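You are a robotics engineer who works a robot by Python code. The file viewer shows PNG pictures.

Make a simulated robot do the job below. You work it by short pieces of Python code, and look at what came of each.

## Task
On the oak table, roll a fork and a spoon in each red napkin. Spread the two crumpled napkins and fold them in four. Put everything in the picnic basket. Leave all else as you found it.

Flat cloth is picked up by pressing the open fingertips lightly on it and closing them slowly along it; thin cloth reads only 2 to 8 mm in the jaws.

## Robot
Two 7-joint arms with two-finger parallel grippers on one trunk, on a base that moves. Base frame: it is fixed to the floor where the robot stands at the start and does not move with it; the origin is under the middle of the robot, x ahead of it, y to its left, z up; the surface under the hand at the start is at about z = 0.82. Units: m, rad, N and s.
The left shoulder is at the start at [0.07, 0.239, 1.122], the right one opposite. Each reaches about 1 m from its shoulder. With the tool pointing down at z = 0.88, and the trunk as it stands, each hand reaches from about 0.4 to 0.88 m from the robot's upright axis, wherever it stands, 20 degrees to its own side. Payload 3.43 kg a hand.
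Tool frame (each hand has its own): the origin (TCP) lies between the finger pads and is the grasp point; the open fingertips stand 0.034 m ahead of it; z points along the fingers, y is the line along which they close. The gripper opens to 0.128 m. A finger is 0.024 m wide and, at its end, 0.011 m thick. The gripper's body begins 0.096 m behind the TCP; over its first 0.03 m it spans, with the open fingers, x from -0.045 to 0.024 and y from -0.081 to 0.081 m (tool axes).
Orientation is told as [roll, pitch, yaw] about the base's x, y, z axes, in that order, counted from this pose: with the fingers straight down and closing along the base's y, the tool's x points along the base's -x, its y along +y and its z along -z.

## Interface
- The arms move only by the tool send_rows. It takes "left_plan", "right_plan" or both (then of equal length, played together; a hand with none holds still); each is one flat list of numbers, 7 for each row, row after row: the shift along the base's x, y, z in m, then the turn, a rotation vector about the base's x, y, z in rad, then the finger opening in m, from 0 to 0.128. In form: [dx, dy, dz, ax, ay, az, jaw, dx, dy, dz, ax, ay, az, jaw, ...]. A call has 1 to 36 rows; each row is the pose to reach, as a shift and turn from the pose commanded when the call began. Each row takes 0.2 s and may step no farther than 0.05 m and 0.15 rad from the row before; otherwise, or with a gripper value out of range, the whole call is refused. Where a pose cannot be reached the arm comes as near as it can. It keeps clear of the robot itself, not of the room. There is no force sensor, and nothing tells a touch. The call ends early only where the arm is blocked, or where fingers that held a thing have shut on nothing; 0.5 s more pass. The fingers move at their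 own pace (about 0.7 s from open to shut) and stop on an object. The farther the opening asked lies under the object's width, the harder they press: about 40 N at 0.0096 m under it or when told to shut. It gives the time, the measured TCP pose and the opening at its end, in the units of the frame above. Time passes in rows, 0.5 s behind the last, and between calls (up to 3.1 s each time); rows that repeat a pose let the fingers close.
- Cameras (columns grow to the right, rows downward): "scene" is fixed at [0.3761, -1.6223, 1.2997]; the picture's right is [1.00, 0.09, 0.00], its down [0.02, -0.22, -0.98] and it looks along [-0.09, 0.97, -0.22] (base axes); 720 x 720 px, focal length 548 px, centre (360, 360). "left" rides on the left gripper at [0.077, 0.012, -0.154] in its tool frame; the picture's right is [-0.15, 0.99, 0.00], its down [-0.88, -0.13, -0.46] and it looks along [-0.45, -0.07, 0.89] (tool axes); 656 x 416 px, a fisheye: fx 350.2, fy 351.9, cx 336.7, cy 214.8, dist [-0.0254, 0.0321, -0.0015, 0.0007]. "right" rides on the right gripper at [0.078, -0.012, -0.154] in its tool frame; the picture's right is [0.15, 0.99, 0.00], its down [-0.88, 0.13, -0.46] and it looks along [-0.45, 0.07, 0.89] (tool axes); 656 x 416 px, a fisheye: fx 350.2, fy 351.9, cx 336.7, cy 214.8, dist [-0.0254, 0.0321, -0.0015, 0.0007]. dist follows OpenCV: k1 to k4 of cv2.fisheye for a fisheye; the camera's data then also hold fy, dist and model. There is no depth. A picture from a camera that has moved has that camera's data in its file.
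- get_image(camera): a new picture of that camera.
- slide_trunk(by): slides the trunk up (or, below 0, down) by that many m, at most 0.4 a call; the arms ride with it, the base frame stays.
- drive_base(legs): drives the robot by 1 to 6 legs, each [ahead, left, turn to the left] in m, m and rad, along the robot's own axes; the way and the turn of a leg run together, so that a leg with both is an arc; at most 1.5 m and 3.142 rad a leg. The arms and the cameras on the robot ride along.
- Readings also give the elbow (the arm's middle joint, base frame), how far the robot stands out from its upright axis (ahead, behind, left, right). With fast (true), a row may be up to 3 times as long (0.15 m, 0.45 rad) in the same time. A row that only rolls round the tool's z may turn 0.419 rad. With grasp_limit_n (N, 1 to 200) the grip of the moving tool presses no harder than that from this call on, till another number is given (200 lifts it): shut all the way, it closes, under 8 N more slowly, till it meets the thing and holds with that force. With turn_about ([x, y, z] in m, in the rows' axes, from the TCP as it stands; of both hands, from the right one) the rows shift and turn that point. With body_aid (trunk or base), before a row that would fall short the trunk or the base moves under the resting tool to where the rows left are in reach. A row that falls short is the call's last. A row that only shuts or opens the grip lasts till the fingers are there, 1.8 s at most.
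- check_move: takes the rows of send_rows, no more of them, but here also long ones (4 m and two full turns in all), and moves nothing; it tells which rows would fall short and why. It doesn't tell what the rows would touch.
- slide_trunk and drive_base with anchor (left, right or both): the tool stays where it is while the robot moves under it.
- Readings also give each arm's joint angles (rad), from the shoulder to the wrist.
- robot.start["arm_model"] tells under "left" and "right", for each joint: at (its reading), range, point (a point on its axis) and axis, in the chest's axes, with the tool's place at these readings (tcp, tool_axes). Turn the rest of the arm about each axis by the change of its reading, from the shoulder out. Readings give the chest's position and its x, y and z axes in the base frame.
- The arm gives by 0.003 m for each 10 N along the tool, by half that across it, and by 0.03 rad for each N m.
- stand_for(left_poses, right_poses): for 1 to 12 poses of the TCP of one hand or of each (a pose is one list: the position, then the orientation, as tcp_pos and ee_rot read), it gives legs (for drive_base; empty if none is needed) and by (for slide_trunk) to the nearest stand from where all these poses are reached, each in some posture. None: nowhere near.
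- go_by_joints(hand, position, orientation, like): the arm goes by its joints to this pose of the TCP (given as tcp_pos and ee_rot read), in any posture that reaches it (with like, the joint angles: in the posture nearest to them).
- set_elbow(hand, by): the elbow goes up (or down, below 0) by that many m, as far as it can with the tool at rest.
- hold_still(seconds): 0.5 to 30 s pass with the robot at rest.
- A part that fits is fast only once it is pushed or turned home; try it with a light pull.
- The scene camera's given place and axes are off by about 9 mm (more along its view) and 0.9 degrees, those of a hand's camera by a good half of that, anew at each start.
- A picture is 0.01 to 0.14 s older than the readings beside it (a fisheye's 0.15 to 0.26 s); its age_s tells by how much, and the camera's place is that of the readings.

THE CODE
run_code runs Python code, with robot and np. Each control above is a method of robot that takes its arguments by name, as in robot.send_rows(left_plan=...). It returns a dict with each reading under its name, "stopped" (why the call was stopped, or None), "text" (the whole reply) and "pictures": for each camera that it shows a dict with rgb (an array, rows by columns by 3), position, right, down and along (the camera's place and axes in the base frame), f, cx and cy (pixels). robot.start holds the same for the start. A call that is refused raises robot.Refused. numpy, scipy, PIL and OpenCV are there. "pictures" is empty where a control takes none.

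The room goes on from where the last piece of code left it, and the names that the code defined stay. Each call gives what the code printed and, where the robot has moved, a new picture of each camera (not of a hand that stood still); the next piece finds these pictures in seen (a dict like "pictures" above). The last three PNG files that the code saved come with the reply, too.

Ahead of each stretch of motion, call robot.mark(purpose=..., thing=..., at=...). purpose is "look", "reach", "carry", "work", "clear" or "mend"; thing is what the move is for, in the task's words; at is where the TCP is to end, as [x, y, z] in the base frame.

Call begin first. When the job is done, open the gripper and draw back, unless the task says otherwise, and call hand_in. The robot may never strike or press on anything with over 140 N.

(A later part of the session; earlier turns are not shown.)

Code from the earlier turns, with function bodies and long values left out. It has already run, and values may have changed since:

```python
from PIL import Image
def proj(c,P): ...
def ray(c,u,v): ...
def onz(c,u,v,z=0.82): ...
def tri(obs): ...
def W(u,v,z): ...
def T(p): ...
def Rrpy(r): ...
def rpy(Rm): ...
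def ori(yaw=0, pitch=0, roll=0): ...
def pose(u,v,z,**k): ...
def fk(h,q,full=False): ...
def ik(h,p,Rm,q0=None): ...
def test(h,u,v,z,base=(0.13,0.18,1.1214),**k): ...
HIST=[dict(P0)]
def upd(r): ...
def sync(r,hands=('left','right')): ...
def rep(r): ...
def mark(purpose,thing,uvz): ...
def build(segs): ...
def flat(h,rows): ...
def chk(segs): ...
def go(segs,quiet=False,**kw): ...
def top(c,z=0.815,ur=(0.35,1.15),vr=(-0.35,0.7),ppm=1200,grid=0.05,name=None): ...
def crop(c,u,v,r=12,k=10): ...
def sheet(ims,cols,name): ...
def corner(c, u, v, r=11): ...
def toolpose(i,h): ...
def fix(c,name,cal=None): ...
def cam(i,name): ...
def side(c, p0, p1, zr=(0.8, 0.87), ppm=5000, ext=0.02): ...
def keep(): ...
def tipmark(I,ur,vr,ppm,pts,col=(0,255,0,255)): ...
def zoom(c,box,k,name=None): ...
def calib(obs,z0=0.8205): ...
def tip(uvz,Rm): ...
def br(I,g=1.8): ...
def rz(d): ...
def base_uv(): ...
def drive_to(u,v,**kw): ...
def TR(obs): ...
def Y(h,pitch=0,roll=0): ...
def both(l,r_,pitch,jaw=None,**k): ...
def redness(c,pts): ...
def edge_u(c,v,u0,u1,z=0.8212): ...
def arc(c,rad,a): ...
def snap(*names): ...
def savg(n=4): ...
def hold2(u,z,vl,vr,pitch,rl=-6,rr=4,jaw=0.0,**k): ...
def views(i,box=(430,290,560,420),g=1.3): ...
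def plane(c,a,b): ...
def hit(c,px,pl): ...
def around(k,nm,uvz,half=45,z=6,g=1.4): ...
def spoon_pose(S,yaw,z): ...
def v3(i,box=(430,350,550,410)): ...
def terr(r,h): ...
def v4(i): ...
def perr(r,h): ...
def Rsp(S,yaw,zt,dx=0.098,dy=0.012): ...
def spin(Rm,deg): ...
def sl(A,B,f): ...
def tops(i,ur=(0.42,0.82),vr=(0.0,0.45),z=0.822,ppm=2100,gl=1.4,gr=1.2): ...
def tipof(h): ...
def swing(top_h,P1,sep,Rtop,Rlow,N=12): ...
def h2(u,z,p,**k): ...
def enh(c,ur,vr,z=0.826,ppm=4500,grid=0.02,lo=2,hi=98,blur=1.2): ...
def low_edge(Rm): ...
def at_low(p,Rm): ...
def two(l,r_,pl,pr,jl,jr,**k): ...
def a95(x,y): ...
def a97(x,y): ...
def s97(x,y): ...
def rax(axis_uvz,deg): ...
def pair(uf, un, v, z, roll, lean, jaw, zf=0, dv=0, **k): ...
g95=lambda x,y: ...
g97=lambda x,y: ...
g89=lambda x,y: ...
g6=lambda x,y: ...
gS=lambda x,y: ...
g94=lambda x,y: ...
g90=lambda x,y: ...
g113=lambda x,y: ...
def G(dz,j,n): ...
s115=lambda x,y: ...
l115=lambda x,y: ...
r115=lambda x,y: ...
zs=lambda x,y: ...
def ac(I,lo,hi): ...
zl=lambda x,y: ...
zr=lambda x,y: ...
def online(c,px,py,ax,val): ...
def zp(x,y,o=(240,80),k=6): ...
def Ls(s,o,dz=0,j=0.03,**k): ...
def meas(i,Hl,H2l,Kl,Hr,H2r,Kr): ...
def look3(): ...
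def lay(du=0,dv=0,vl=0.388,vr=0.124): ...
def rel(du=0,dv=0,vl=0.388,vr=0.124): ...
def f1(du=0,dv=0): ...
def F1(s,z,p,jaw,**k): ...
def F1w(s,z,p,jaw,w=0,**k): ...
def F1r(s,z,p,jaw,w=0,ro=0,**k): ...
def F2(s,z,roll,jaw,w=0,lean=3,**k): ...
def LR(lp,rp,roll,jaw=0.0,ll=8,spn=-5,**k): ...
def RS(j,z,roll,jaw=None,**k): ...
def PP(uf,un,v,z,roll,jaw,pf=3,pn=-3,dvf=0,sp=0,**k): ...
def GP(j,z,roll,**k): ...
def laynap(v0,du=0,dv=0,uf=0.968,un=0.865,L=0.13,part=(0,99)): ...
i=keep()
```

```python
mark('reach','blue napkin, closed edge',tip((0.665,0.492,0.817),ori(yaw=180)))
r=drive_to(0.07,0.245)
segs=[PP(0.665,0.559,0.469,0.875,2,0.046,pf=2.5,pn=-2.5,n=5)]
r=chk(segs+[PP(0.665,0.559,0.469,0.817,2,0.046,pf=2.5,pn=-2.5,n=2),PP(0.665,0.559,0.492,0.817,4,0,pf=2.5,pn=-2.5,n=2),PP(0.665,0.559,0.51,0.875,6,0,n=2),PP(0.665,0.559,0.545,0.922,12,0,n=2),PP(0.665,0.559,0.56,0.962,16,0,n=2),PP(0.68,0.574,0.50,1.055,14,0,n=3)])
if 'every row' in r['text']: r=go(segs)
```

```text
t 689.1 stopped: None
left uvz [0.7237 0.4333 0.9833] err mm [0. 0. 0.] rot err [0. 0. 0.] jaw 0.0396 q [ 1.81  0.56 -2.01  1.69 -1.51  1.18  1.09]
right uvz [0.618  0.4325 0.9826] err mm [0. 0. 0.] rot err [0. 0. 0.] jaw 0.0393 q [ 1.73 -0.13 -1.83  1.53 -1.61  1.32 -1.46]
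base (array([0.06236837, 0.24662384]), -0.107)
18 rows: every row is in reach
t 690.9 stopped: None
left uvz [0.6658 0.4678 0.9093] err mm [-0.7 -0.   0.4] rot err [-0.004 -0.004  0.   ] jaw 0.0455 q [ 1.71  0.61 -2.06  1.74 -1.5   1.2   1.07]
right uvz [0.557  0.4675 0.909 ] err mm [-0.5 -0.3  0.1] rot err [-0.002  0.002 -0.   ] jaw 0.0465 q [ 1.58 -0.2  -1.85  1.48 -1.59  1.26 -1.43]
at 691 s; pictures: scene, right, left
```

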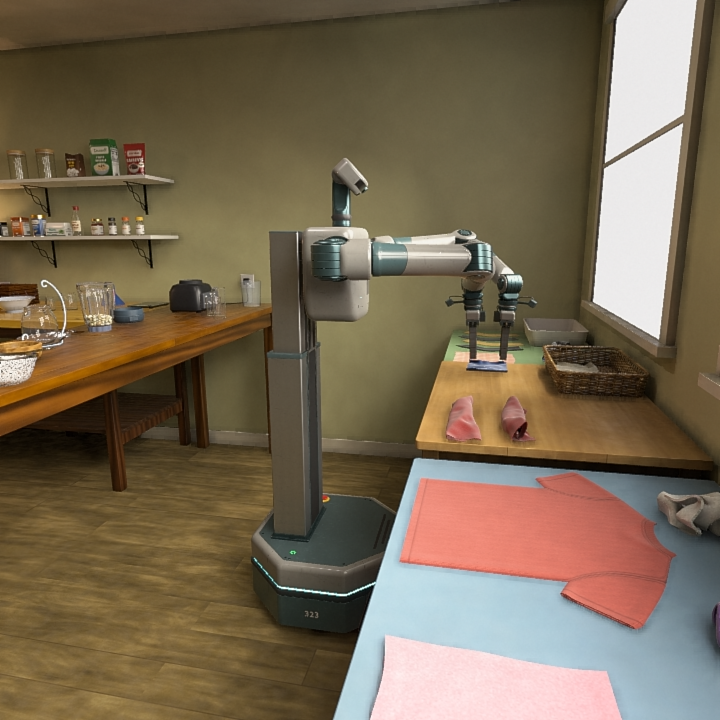

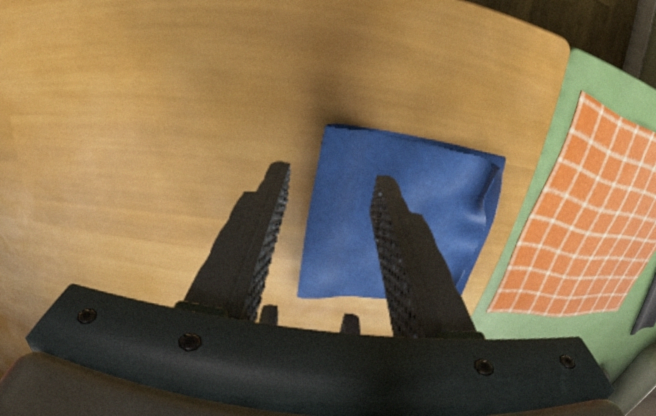

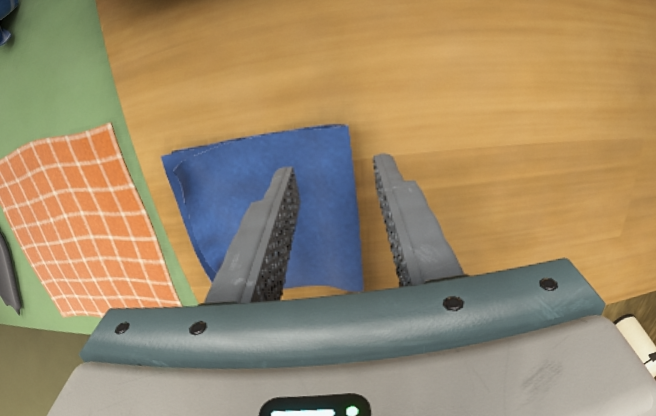

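```python
snap('left','right','scene'); i=keep(); print(i)
tops(i,ur=(0.50,0.73),vr=(0.41,0.64),z=0.825,ppm=4000,gl=1.2,gr=1.2)
```

```text
150
at 691 s; pictures: b.png
```

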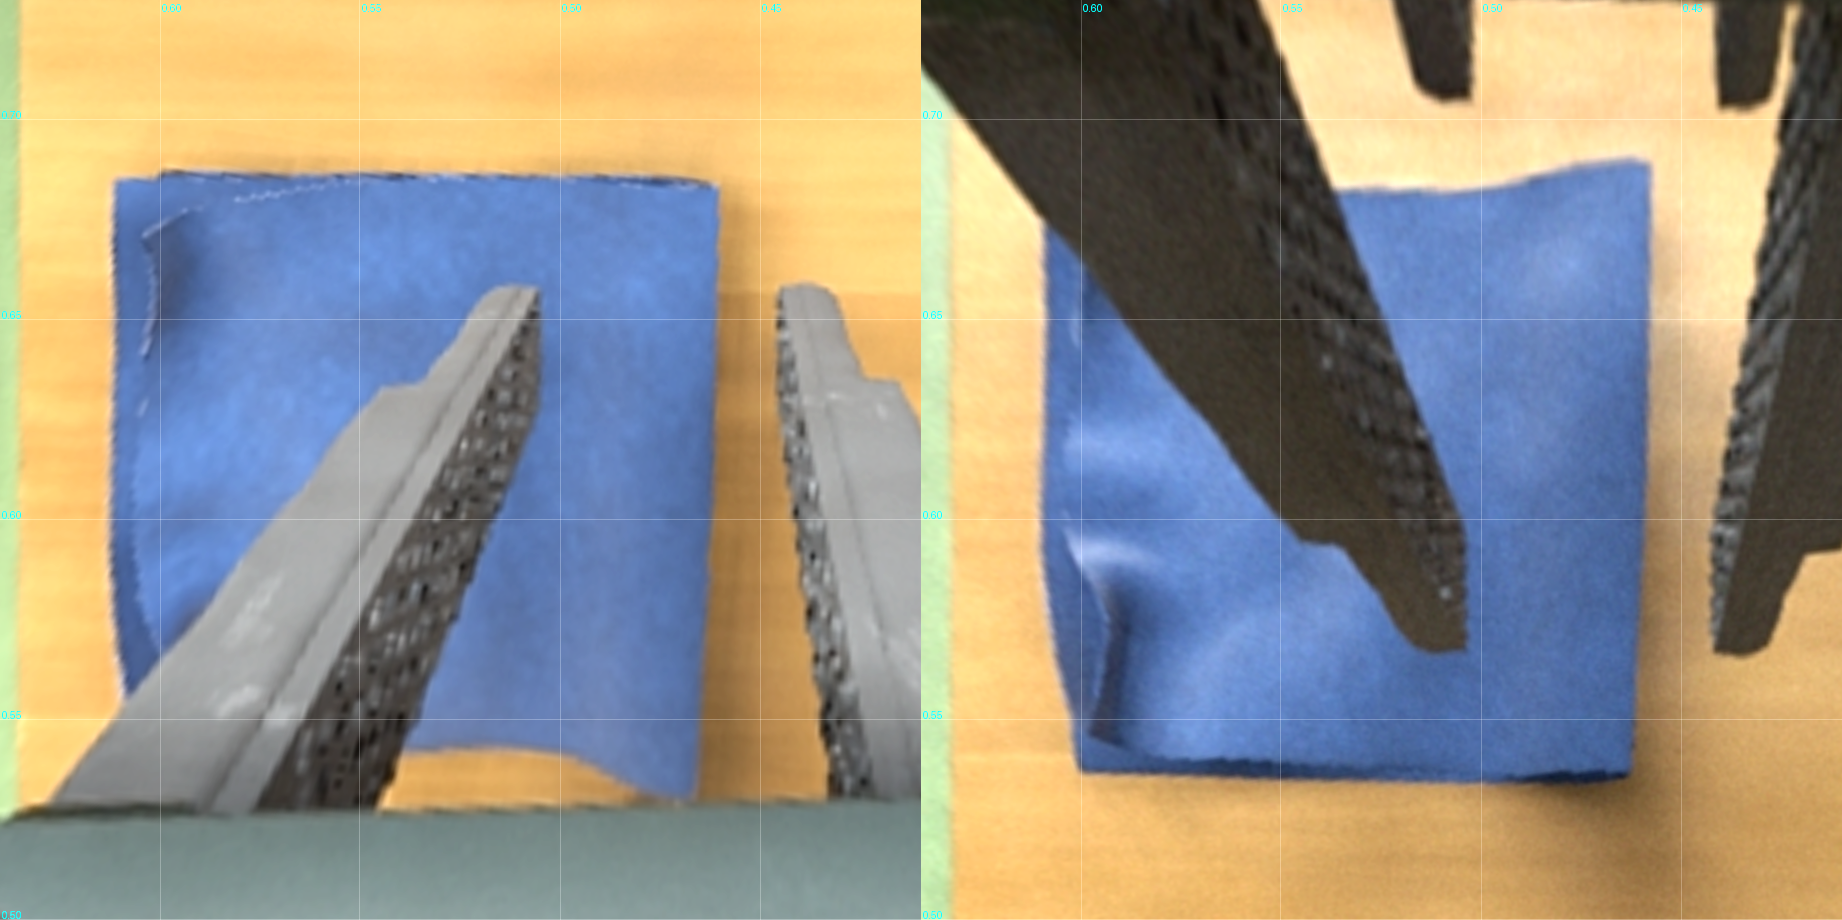

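```python
e=0.4635
def BP(j,z,roll,**k): return PP(0.662,0.558,e+0.034-j/2,z,roll,j,dvf=-0.0035,pf=2.5,pn=-2.5,sp=-1.5,**k)
segs=[BP(0.046,0.8168,2.2,n=4),BP(0.030,0.8168,2.5,n=3),BP(0.015,0.8168,3.2,n=3),BP(0,0.8168,4,n=3),BP(0,0.8168,4,n=1),
      PP(0.662,0.558,e+0.038,0.845,4,0,dvf=-0.003,n=2),PP(0.662,0.558,e+0.052,0.875,7,0,dvf=-0.002,n=2)]
r=chk(segs)
if 'every row' in r['text']: r=go(segs,grasp_limit_n=25)
```

```text
18 rows: every row is in reach
t 695.2 stopped: None
left uvz [0.6629 0.5093 0.9092] err mm [-0.9 -0.1  0.5] rot err [-0.003  0.002 -0.001] jaw 0.0106 q [ 1.74  0.64 -2.1   1.74 -1.52  1.26  1.04]
right uvz [0.5558 0.5111 0.9094] err mm [-0.5 -0.3  0.7] rot err [-0.003 -0.004 -0.002] jaw 0.0106 q [ 1.56 -0.25 -1.83  1.42 -1.63  1.21 -1.42]
at 695 s; pictures: scene, right, left
```

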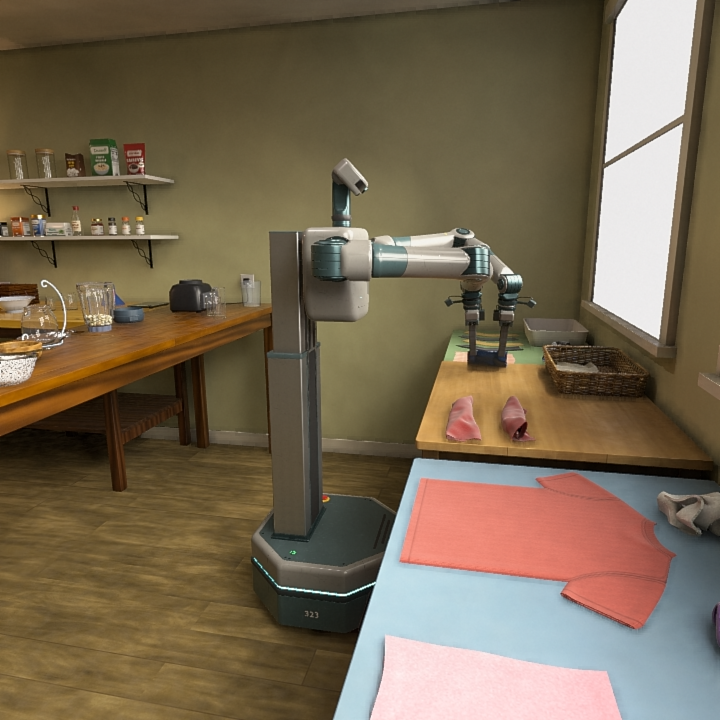

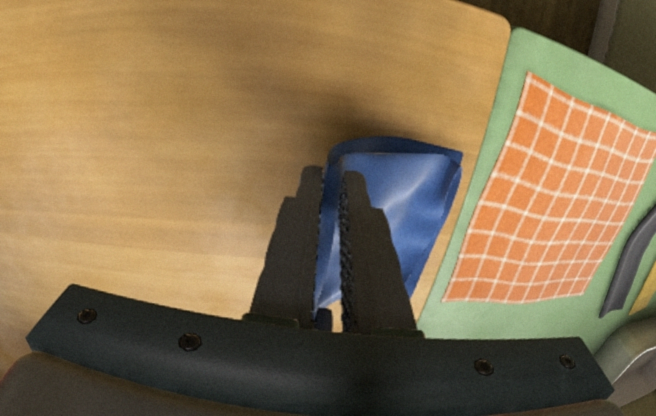

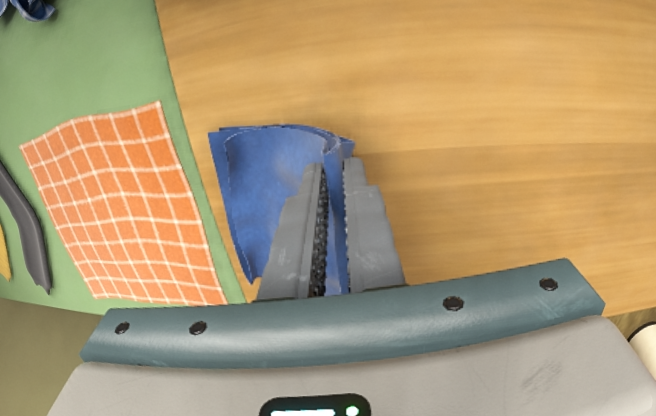

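```python
snap('left','right','scene'); i=keep(); print(i)
sheet([br(zoom(HIST[i]['left'],(180,100,420,330),4),1.4),br(zoom(HIST[i]['right'],(270,100,510,330),4),1.5)],2,'/tmp/c.png')
br(zoom(HIST[i]['scene'],(450,335,530,390),15),1.3).save('/tmp/e.png')
```

```text
151
at 695 s; pictures: c.png, e.png
```

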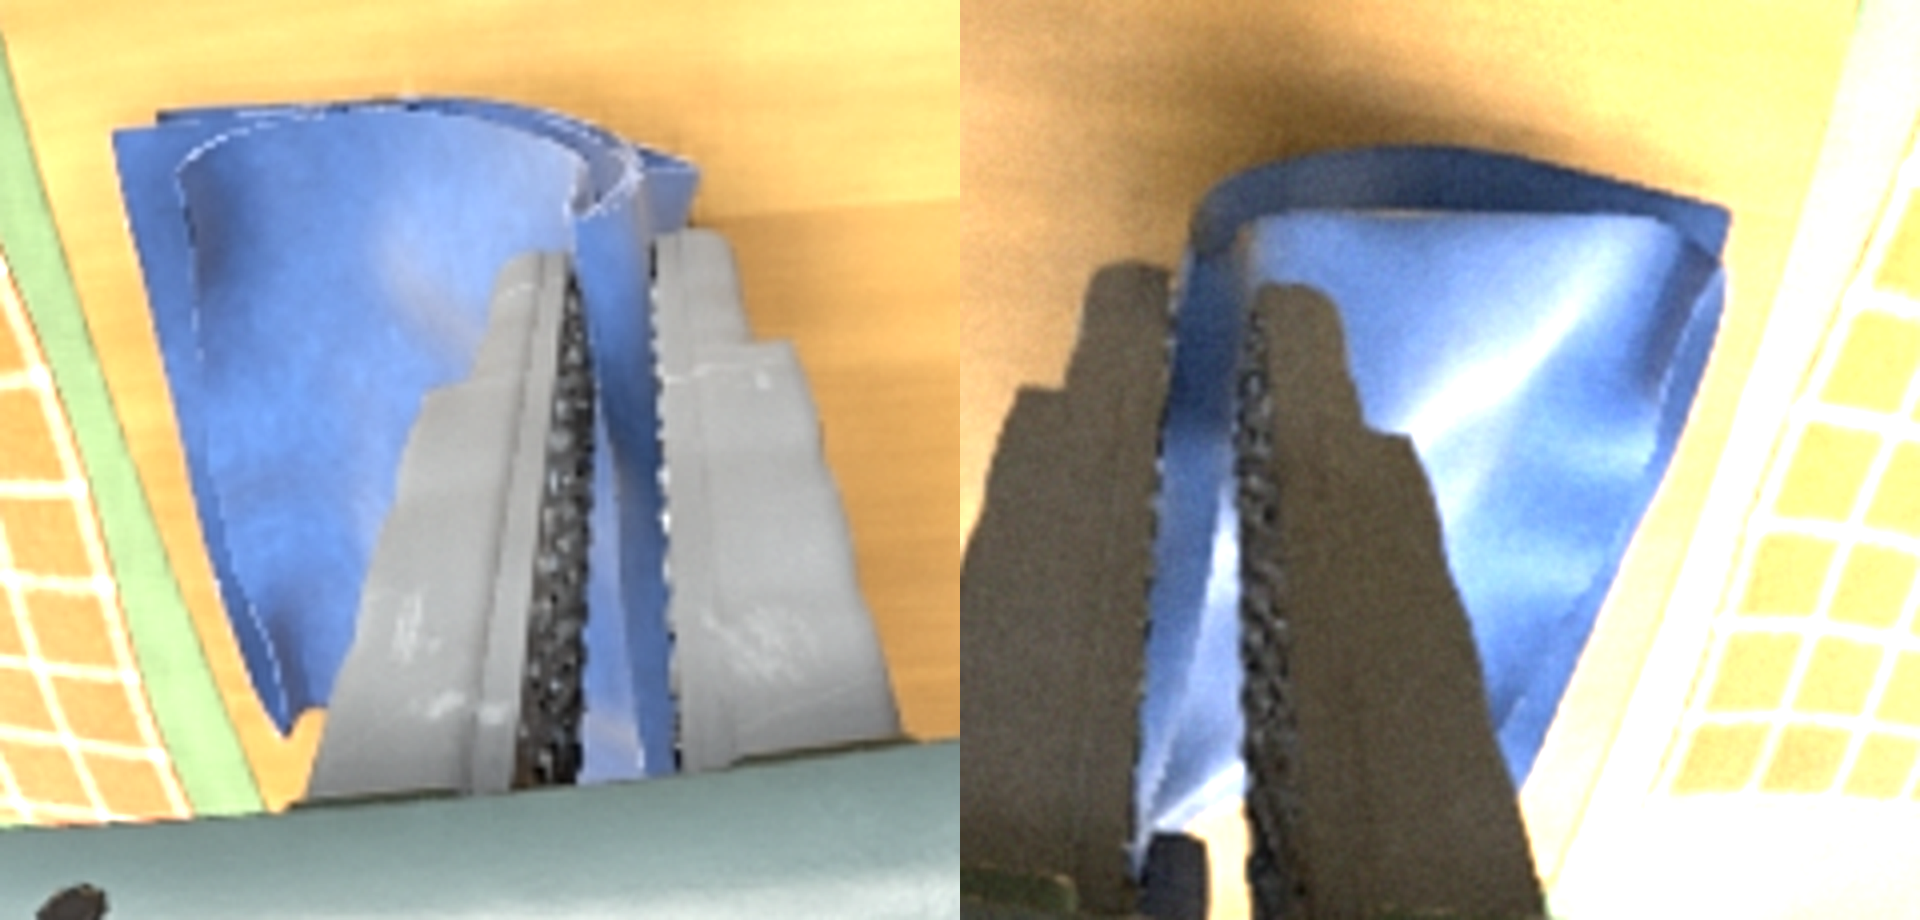

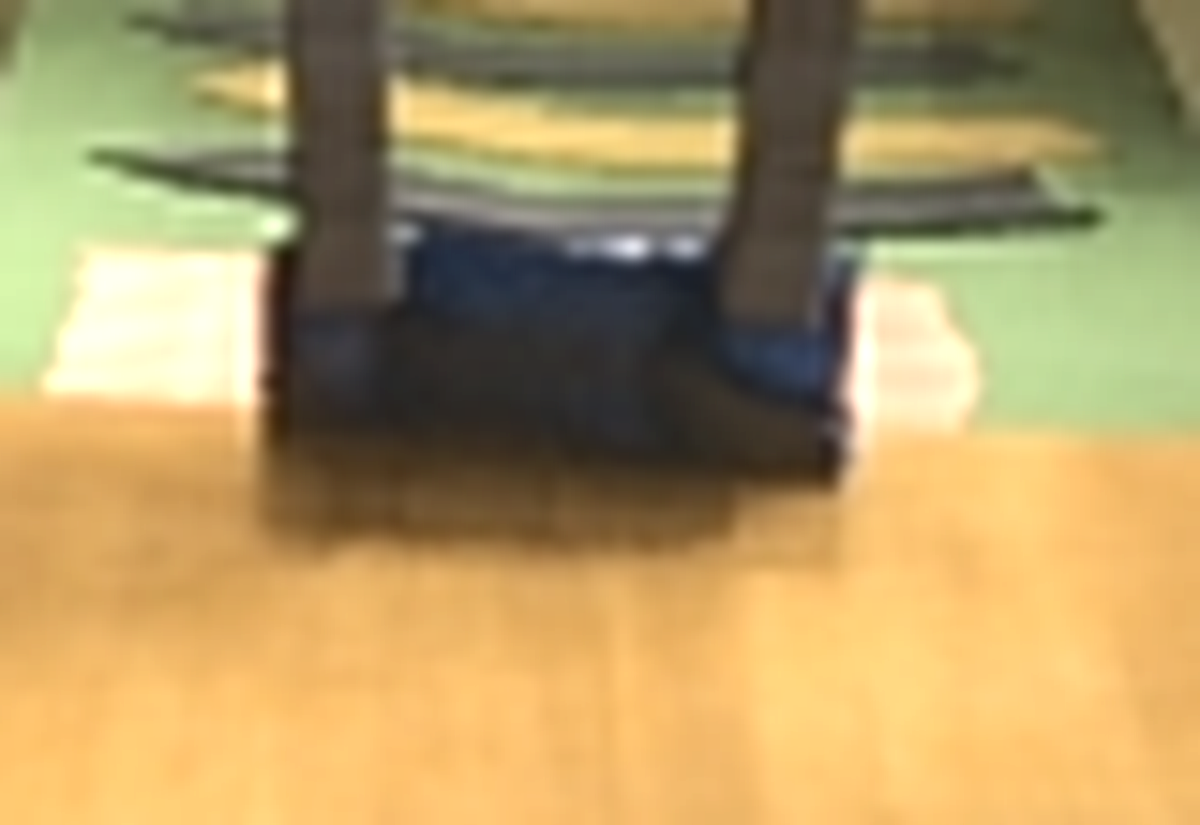

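```python
ac(zoom(HIST[151]['left'],(280,110,370,200),13),20,200).save('/tmp/c.png')
ac(zoom(HIST[151]['right'],(295,120,385,210),13),10,160).save('/tmp/d.png')
sheet([Image.open('/tmp/c.png').resize((950,950)),Image.open('/tmp/d.png').resize((950,950))],2,'/tmp/a.png')
ac(zoom(HIST[151]['scene'],(462,343,514,373),26),0,130).save('/tmp/e.png')
import os; os.remove('/tmp/c.png'); os.remove('/tmp/d.png')
```

```text
at 695 s; pictures: a.png, e.png
```

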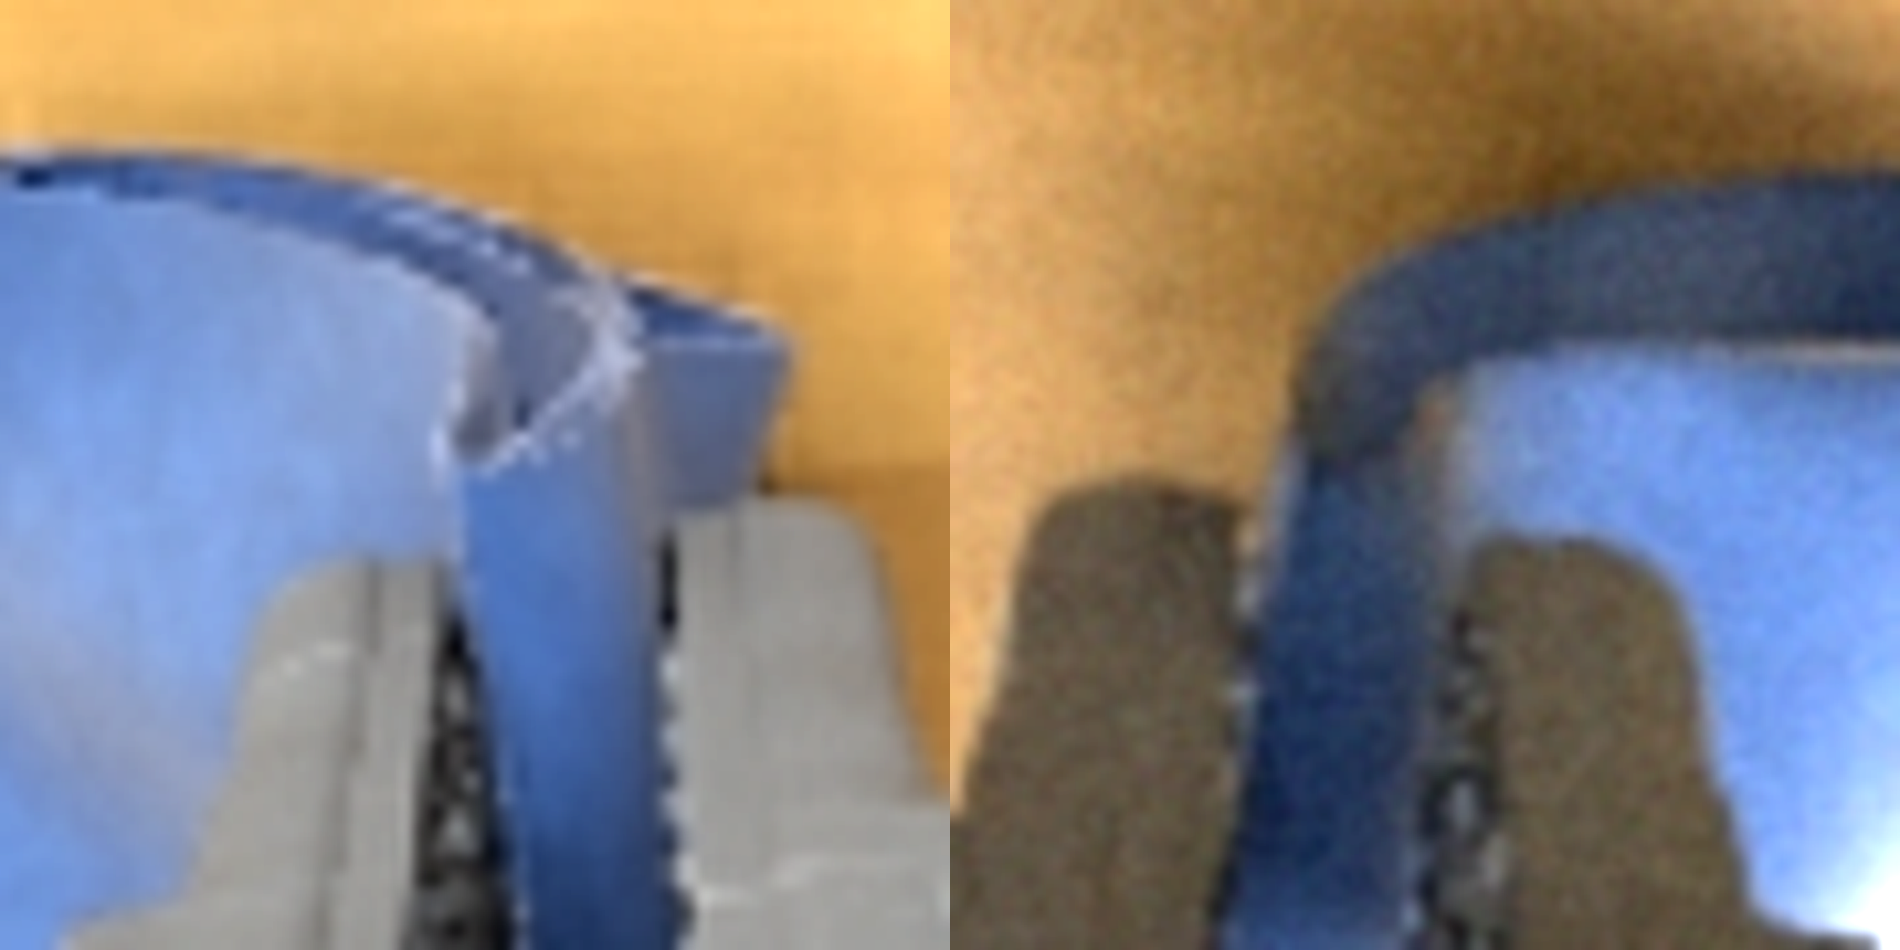

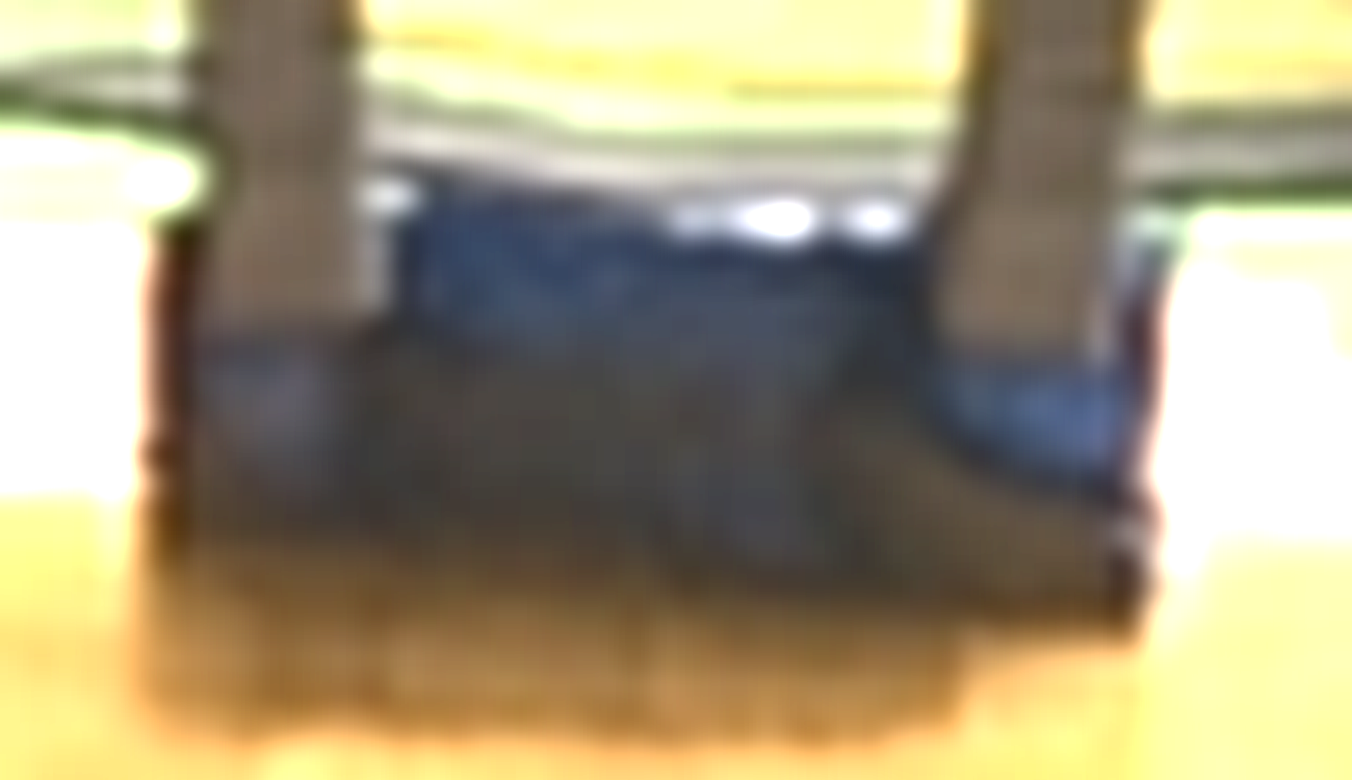

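```python
mark('carry','blue napkin to the basket',tip((0.974,0.33,0.843),ori(yaw=180,roll=25)))
segs=[PP(0.662,0.558,e+0.052,0.875,7,0,dvf=-0.002,n=2),PP(0.662,0.558,0.548,0.915,12,0,dvf=-0.001,n=3)]
r=go(segs,grasp_limit_n=200)
```

```text
t 696.8 stopped: None
left uvz [0.663  0.5396 0.9485] err mm [-0.8 -0.3  0.3] rot err [-0.002  0.001 -0.002] jaw 0.003 q [ 1.83  0.65 -2.13  1.76 -1.5   1.35  1.03]
right uvz [0.5555 0.5409 0.9487] err mm [-0.7 -0.1  0.5] rot err [-0.002 -0.005 -0.002] jaw 0.0079 q [ 1.58 -0.26 -1.76  1.41 -1.62  1.18 -1.42]
at 697 s; pictures: scene, right, left
```

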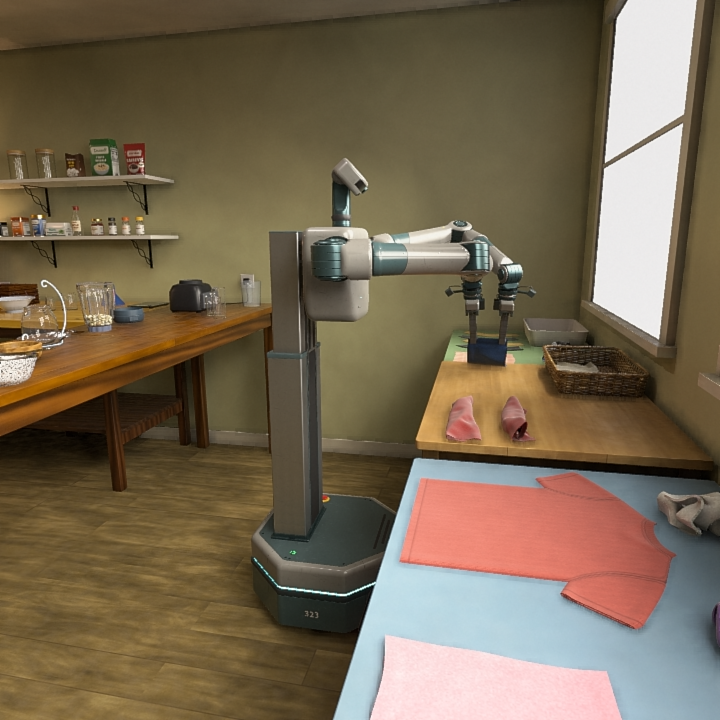

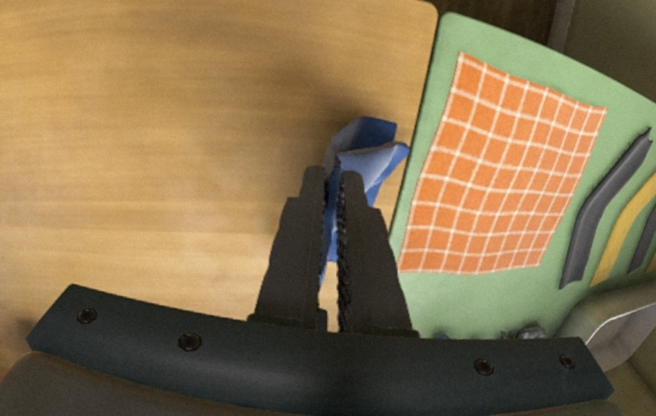

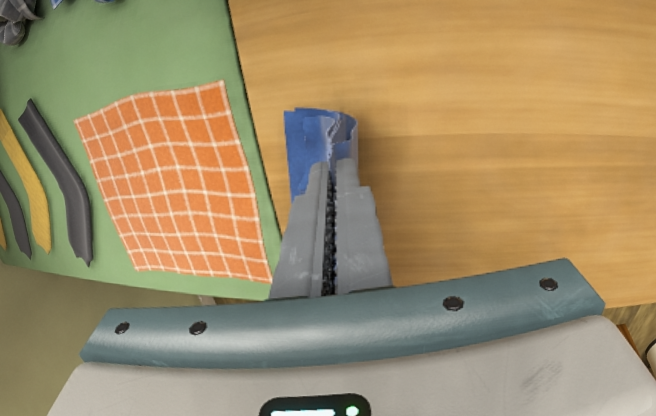

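```python
snap('left','right','scene'); i=keep(); print(i)
sheet([ac(zoom(HIST[i]['left'],(230,80,390,240),6),20,200),ac(zoom(HIST[i]['right'],(280,80,440,240),6),10,170)],2,'/tmp/c.png')
ac(zoom(HIST[i]['scene'],(455,325,520,380),18),0,170).save('/tmp/e.png')
```

```text
152
at 697 s; pictures: c.png, e.png
```

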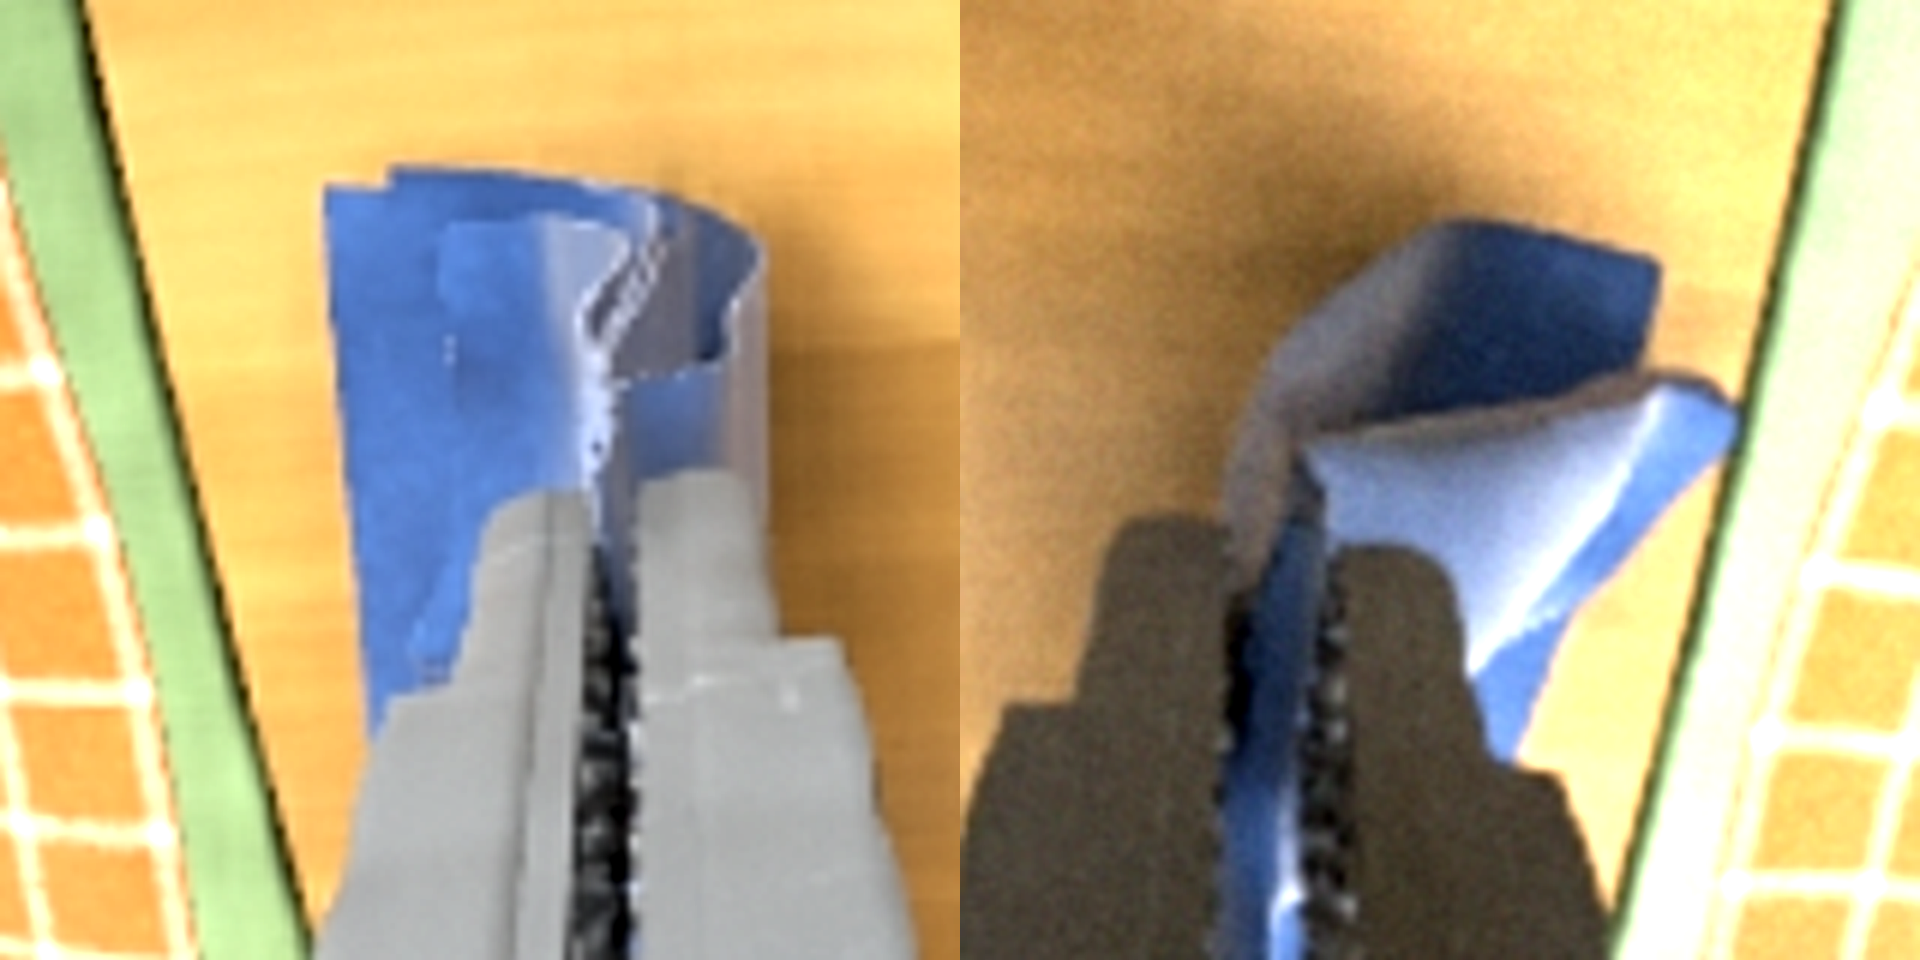

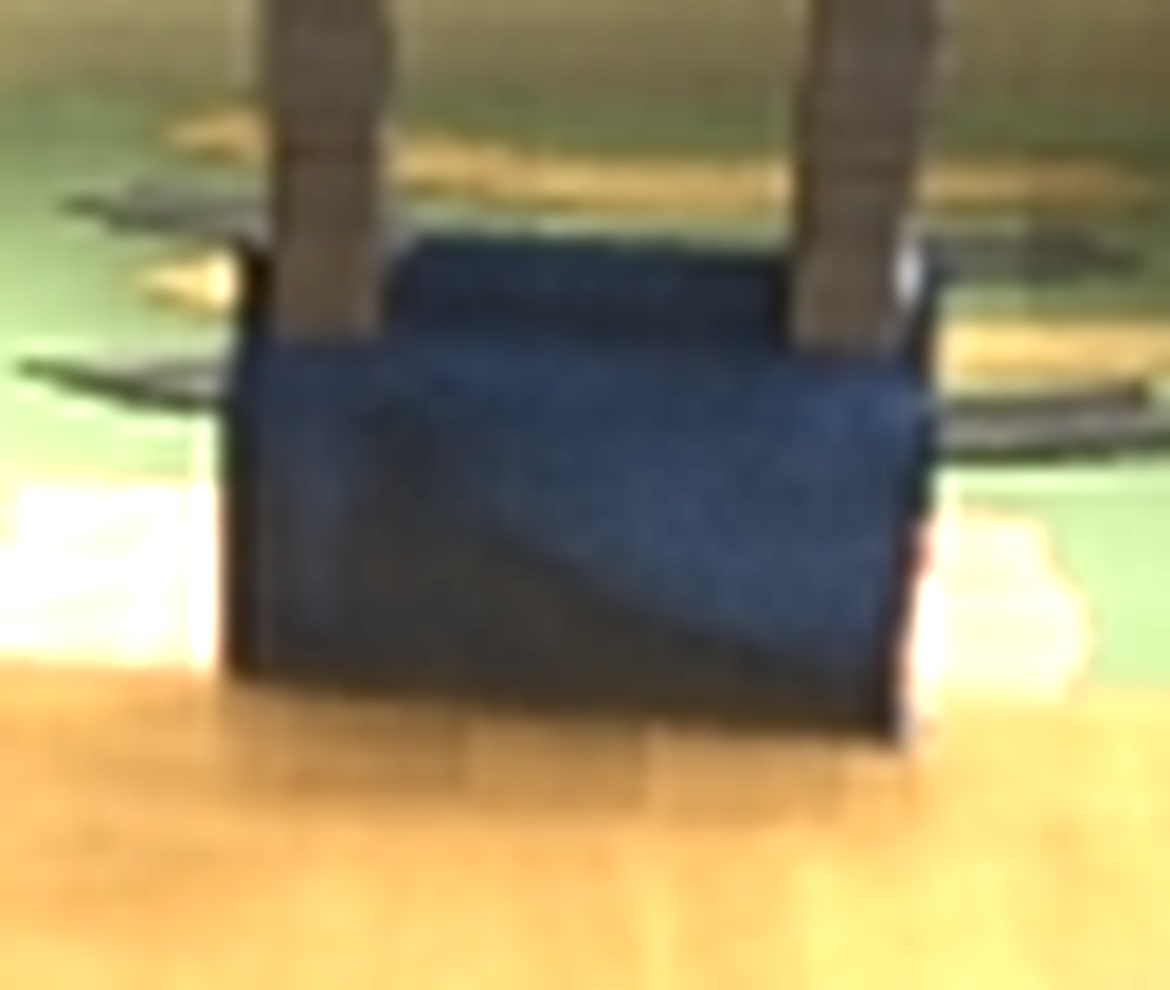

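```python
segs=[PP(0.662,0.558,0.562,0.965,15,0,n=2),PP(0.665,0.561,0.54,1.02,14,0,pf=0,pn=-5,n=2),PP(0.70,0.596,0.42,1.07,10,0,pf=-5,pn=-9.5,n=5)]
r=chk(segs)
if 'every row' in r['text']: r=go(segs)
```

```text
9 rows: every row is in reach
t 699.7 stopped: None
left uvz [0.6962 0.4137 1.1038] err mm [-0.9 -0.4  0.4] rot err [-0.     0.001 -0.002] jaw 0.003 q [ 2.01  0.45 -1.97  1.7  -1.36  1.46  1.12]
right uvz [0.5901 0.4136 1.1035] err mm [-0.3 -0.5  0.5] rot err [ 0.003  0.002 -0.   ] jaw 0.0079 q [ 1.84  0.03 -1.63  1.72 -1.51  1.33 -1.41]
at 700 s; pictures: scene, right, left
```

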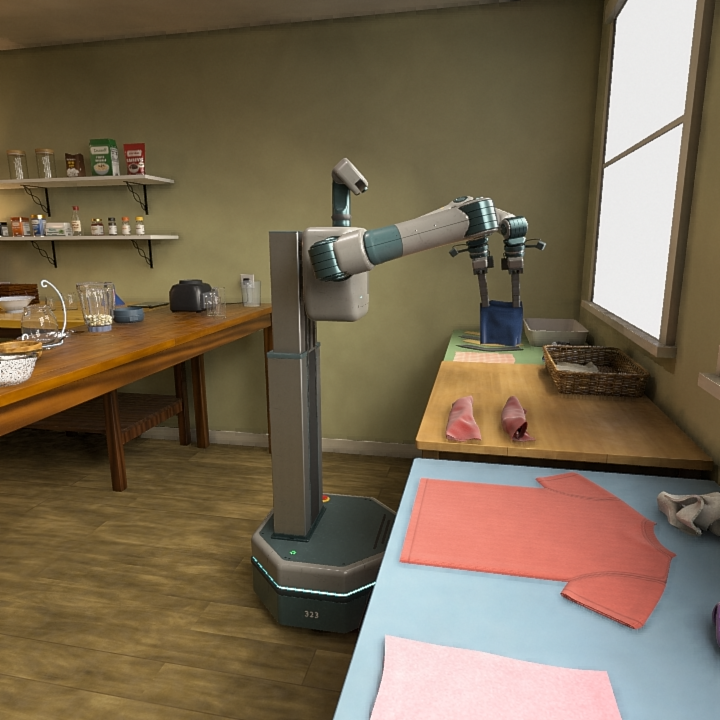

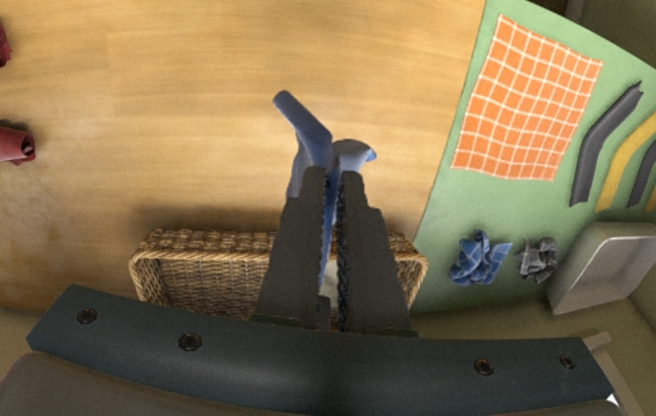

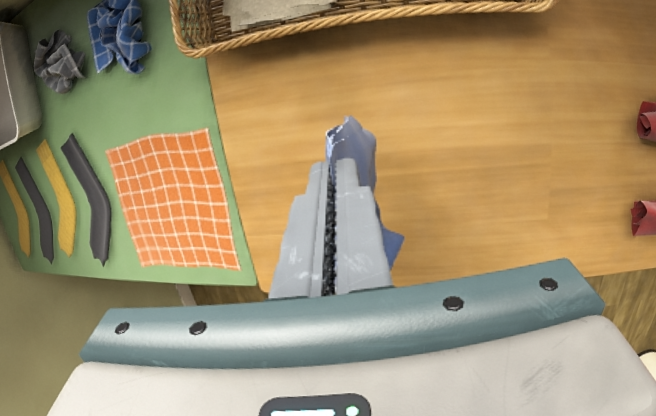

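```python
snap('left','right','scene'); i=keep(); print(i)
sheet([ac(zoom(HIST[i]['left'],(250,70,410,230),6),20,200),ac(zoom(HIST[i]['right'],(260,70,420,230),6),10,170)],2,'/tmp/c.png')
ac(zoom(HIST[i]['scene'],(465,290,535,365),14),0,170).save('/tmp/e.png')
```

```text
153
at 701 s; pictures: c.png, e.png
```

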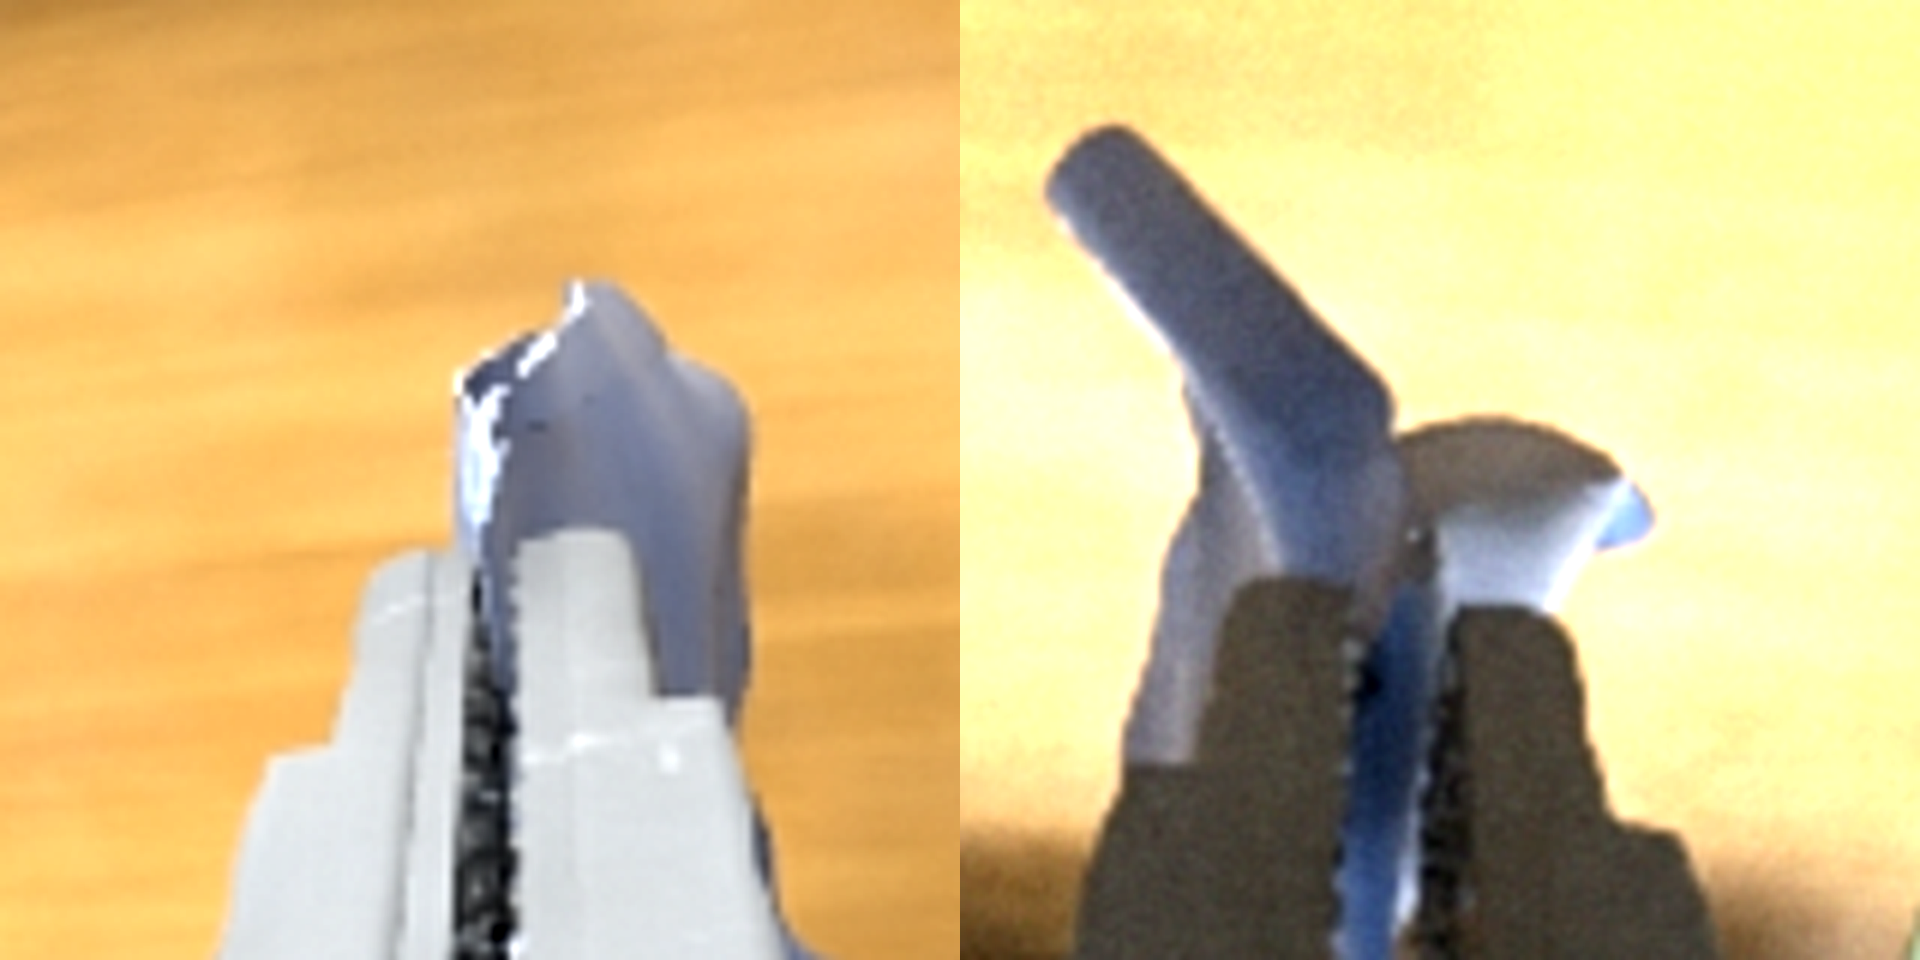

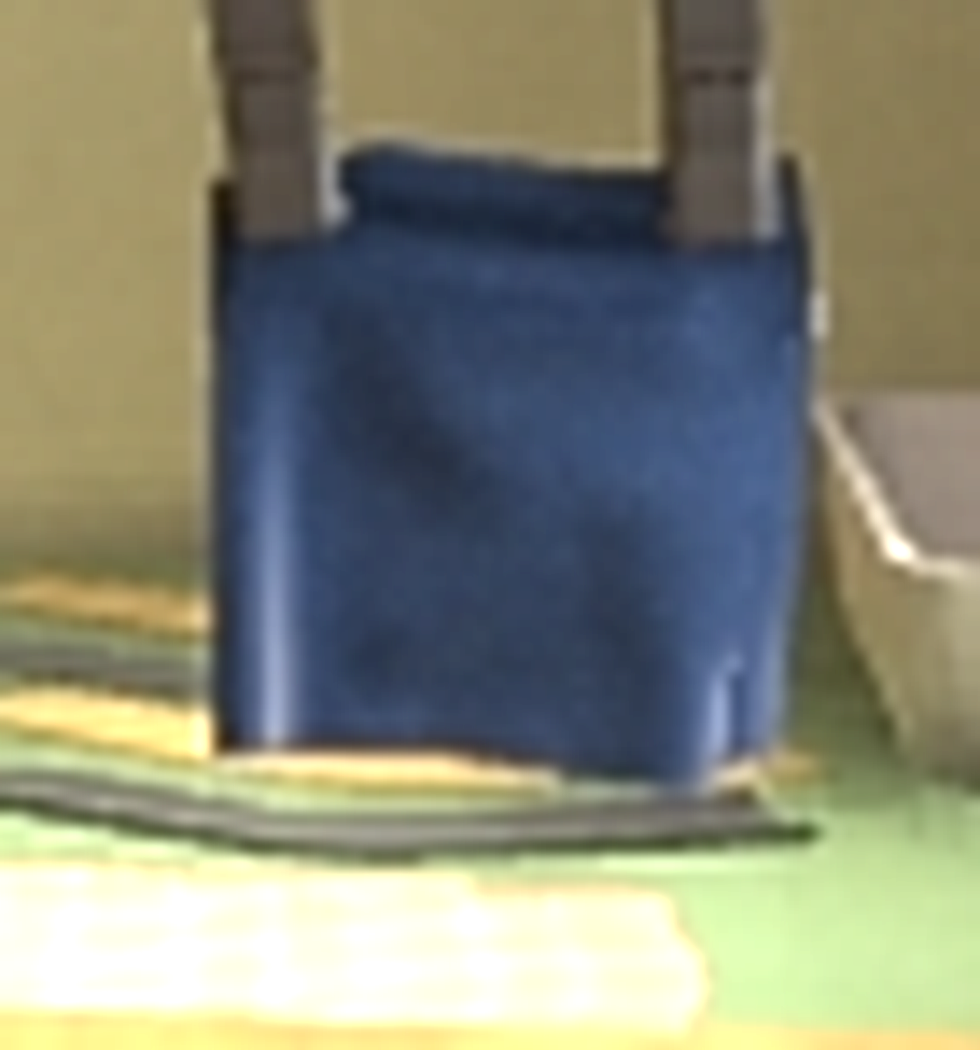

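```python
def layb(part=(0,99)):
    P=[(0.452,1.03,18,0,4),(0.455,0.985,21,0,2),(0.452,0.966,22,0,1),(0.432,0.953,22,0,2),(0.40,0.945,22,0,2),(0.372,0.918,22,0,2),(0.338,0.88,23,0,2),(0.315,0.852,25,0,2),(0.308,0.844,25,0,1),
       (0.301,0.844,25,0.018,2),(0.289,0.846,17,0.028,2),(0.270,0.853,8,0.028,2),(0.254,0.872,0,0.026,2),(0.28,0.95,0,0.05,3)]
    return [PP(0.974,0.870,v,z,ro,j,pf=-7,pn=-11.5,n=n) for v,z,ro,j,n in P[part[0]:part[1]]]
r=drive_to(0.30,0.24)
if not r['stopped']:
    r=chk(layb())
    if 'every row' in r['text']: r=go(layb((0,6)))
```

```text
t 704.0 stopped: None
left uvz [0.9343 0.4029 1.1025] err mm [0. 0. 0.] rot err [0. 0. 0.] jaw 0.003 q [ 2.01  0.45 -1.97  1.7  -1.36  1.46  1.12]
right uvz [0.828  0.4034 1.1022] err mm [0. 0. 0.] rot err [0. 0. 0.] jaw 0.0079 q [ 1.84  0.03 -1.63  1.72 -1.51  1.33 -1.4 ]
base (array([0.29718681, 0.24020895]), -0.111)
29 rows: every row is in reach
t 707.5 stopped: None
left uvz [0.9685 0.3583 0.9499] err mm [-1.3 -1.1  0.6] rot err [ 0.    -0.004  0.003] jaw 0.003 q [ 1.78  0.19 -2.11  1.5  -1.58  1.42  1.24]
right uvz [0.8623 0.3587 0.9492] err mm [-0.9 -0.8  0.3] rot err [ 0.002 -0.002 -0.   ] jaw 0.0083 q [ 1.56  0.23 -1.78  1.84 -1.91  1.02 -1.36]
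at 708 s; pictures: scene, right, left
```

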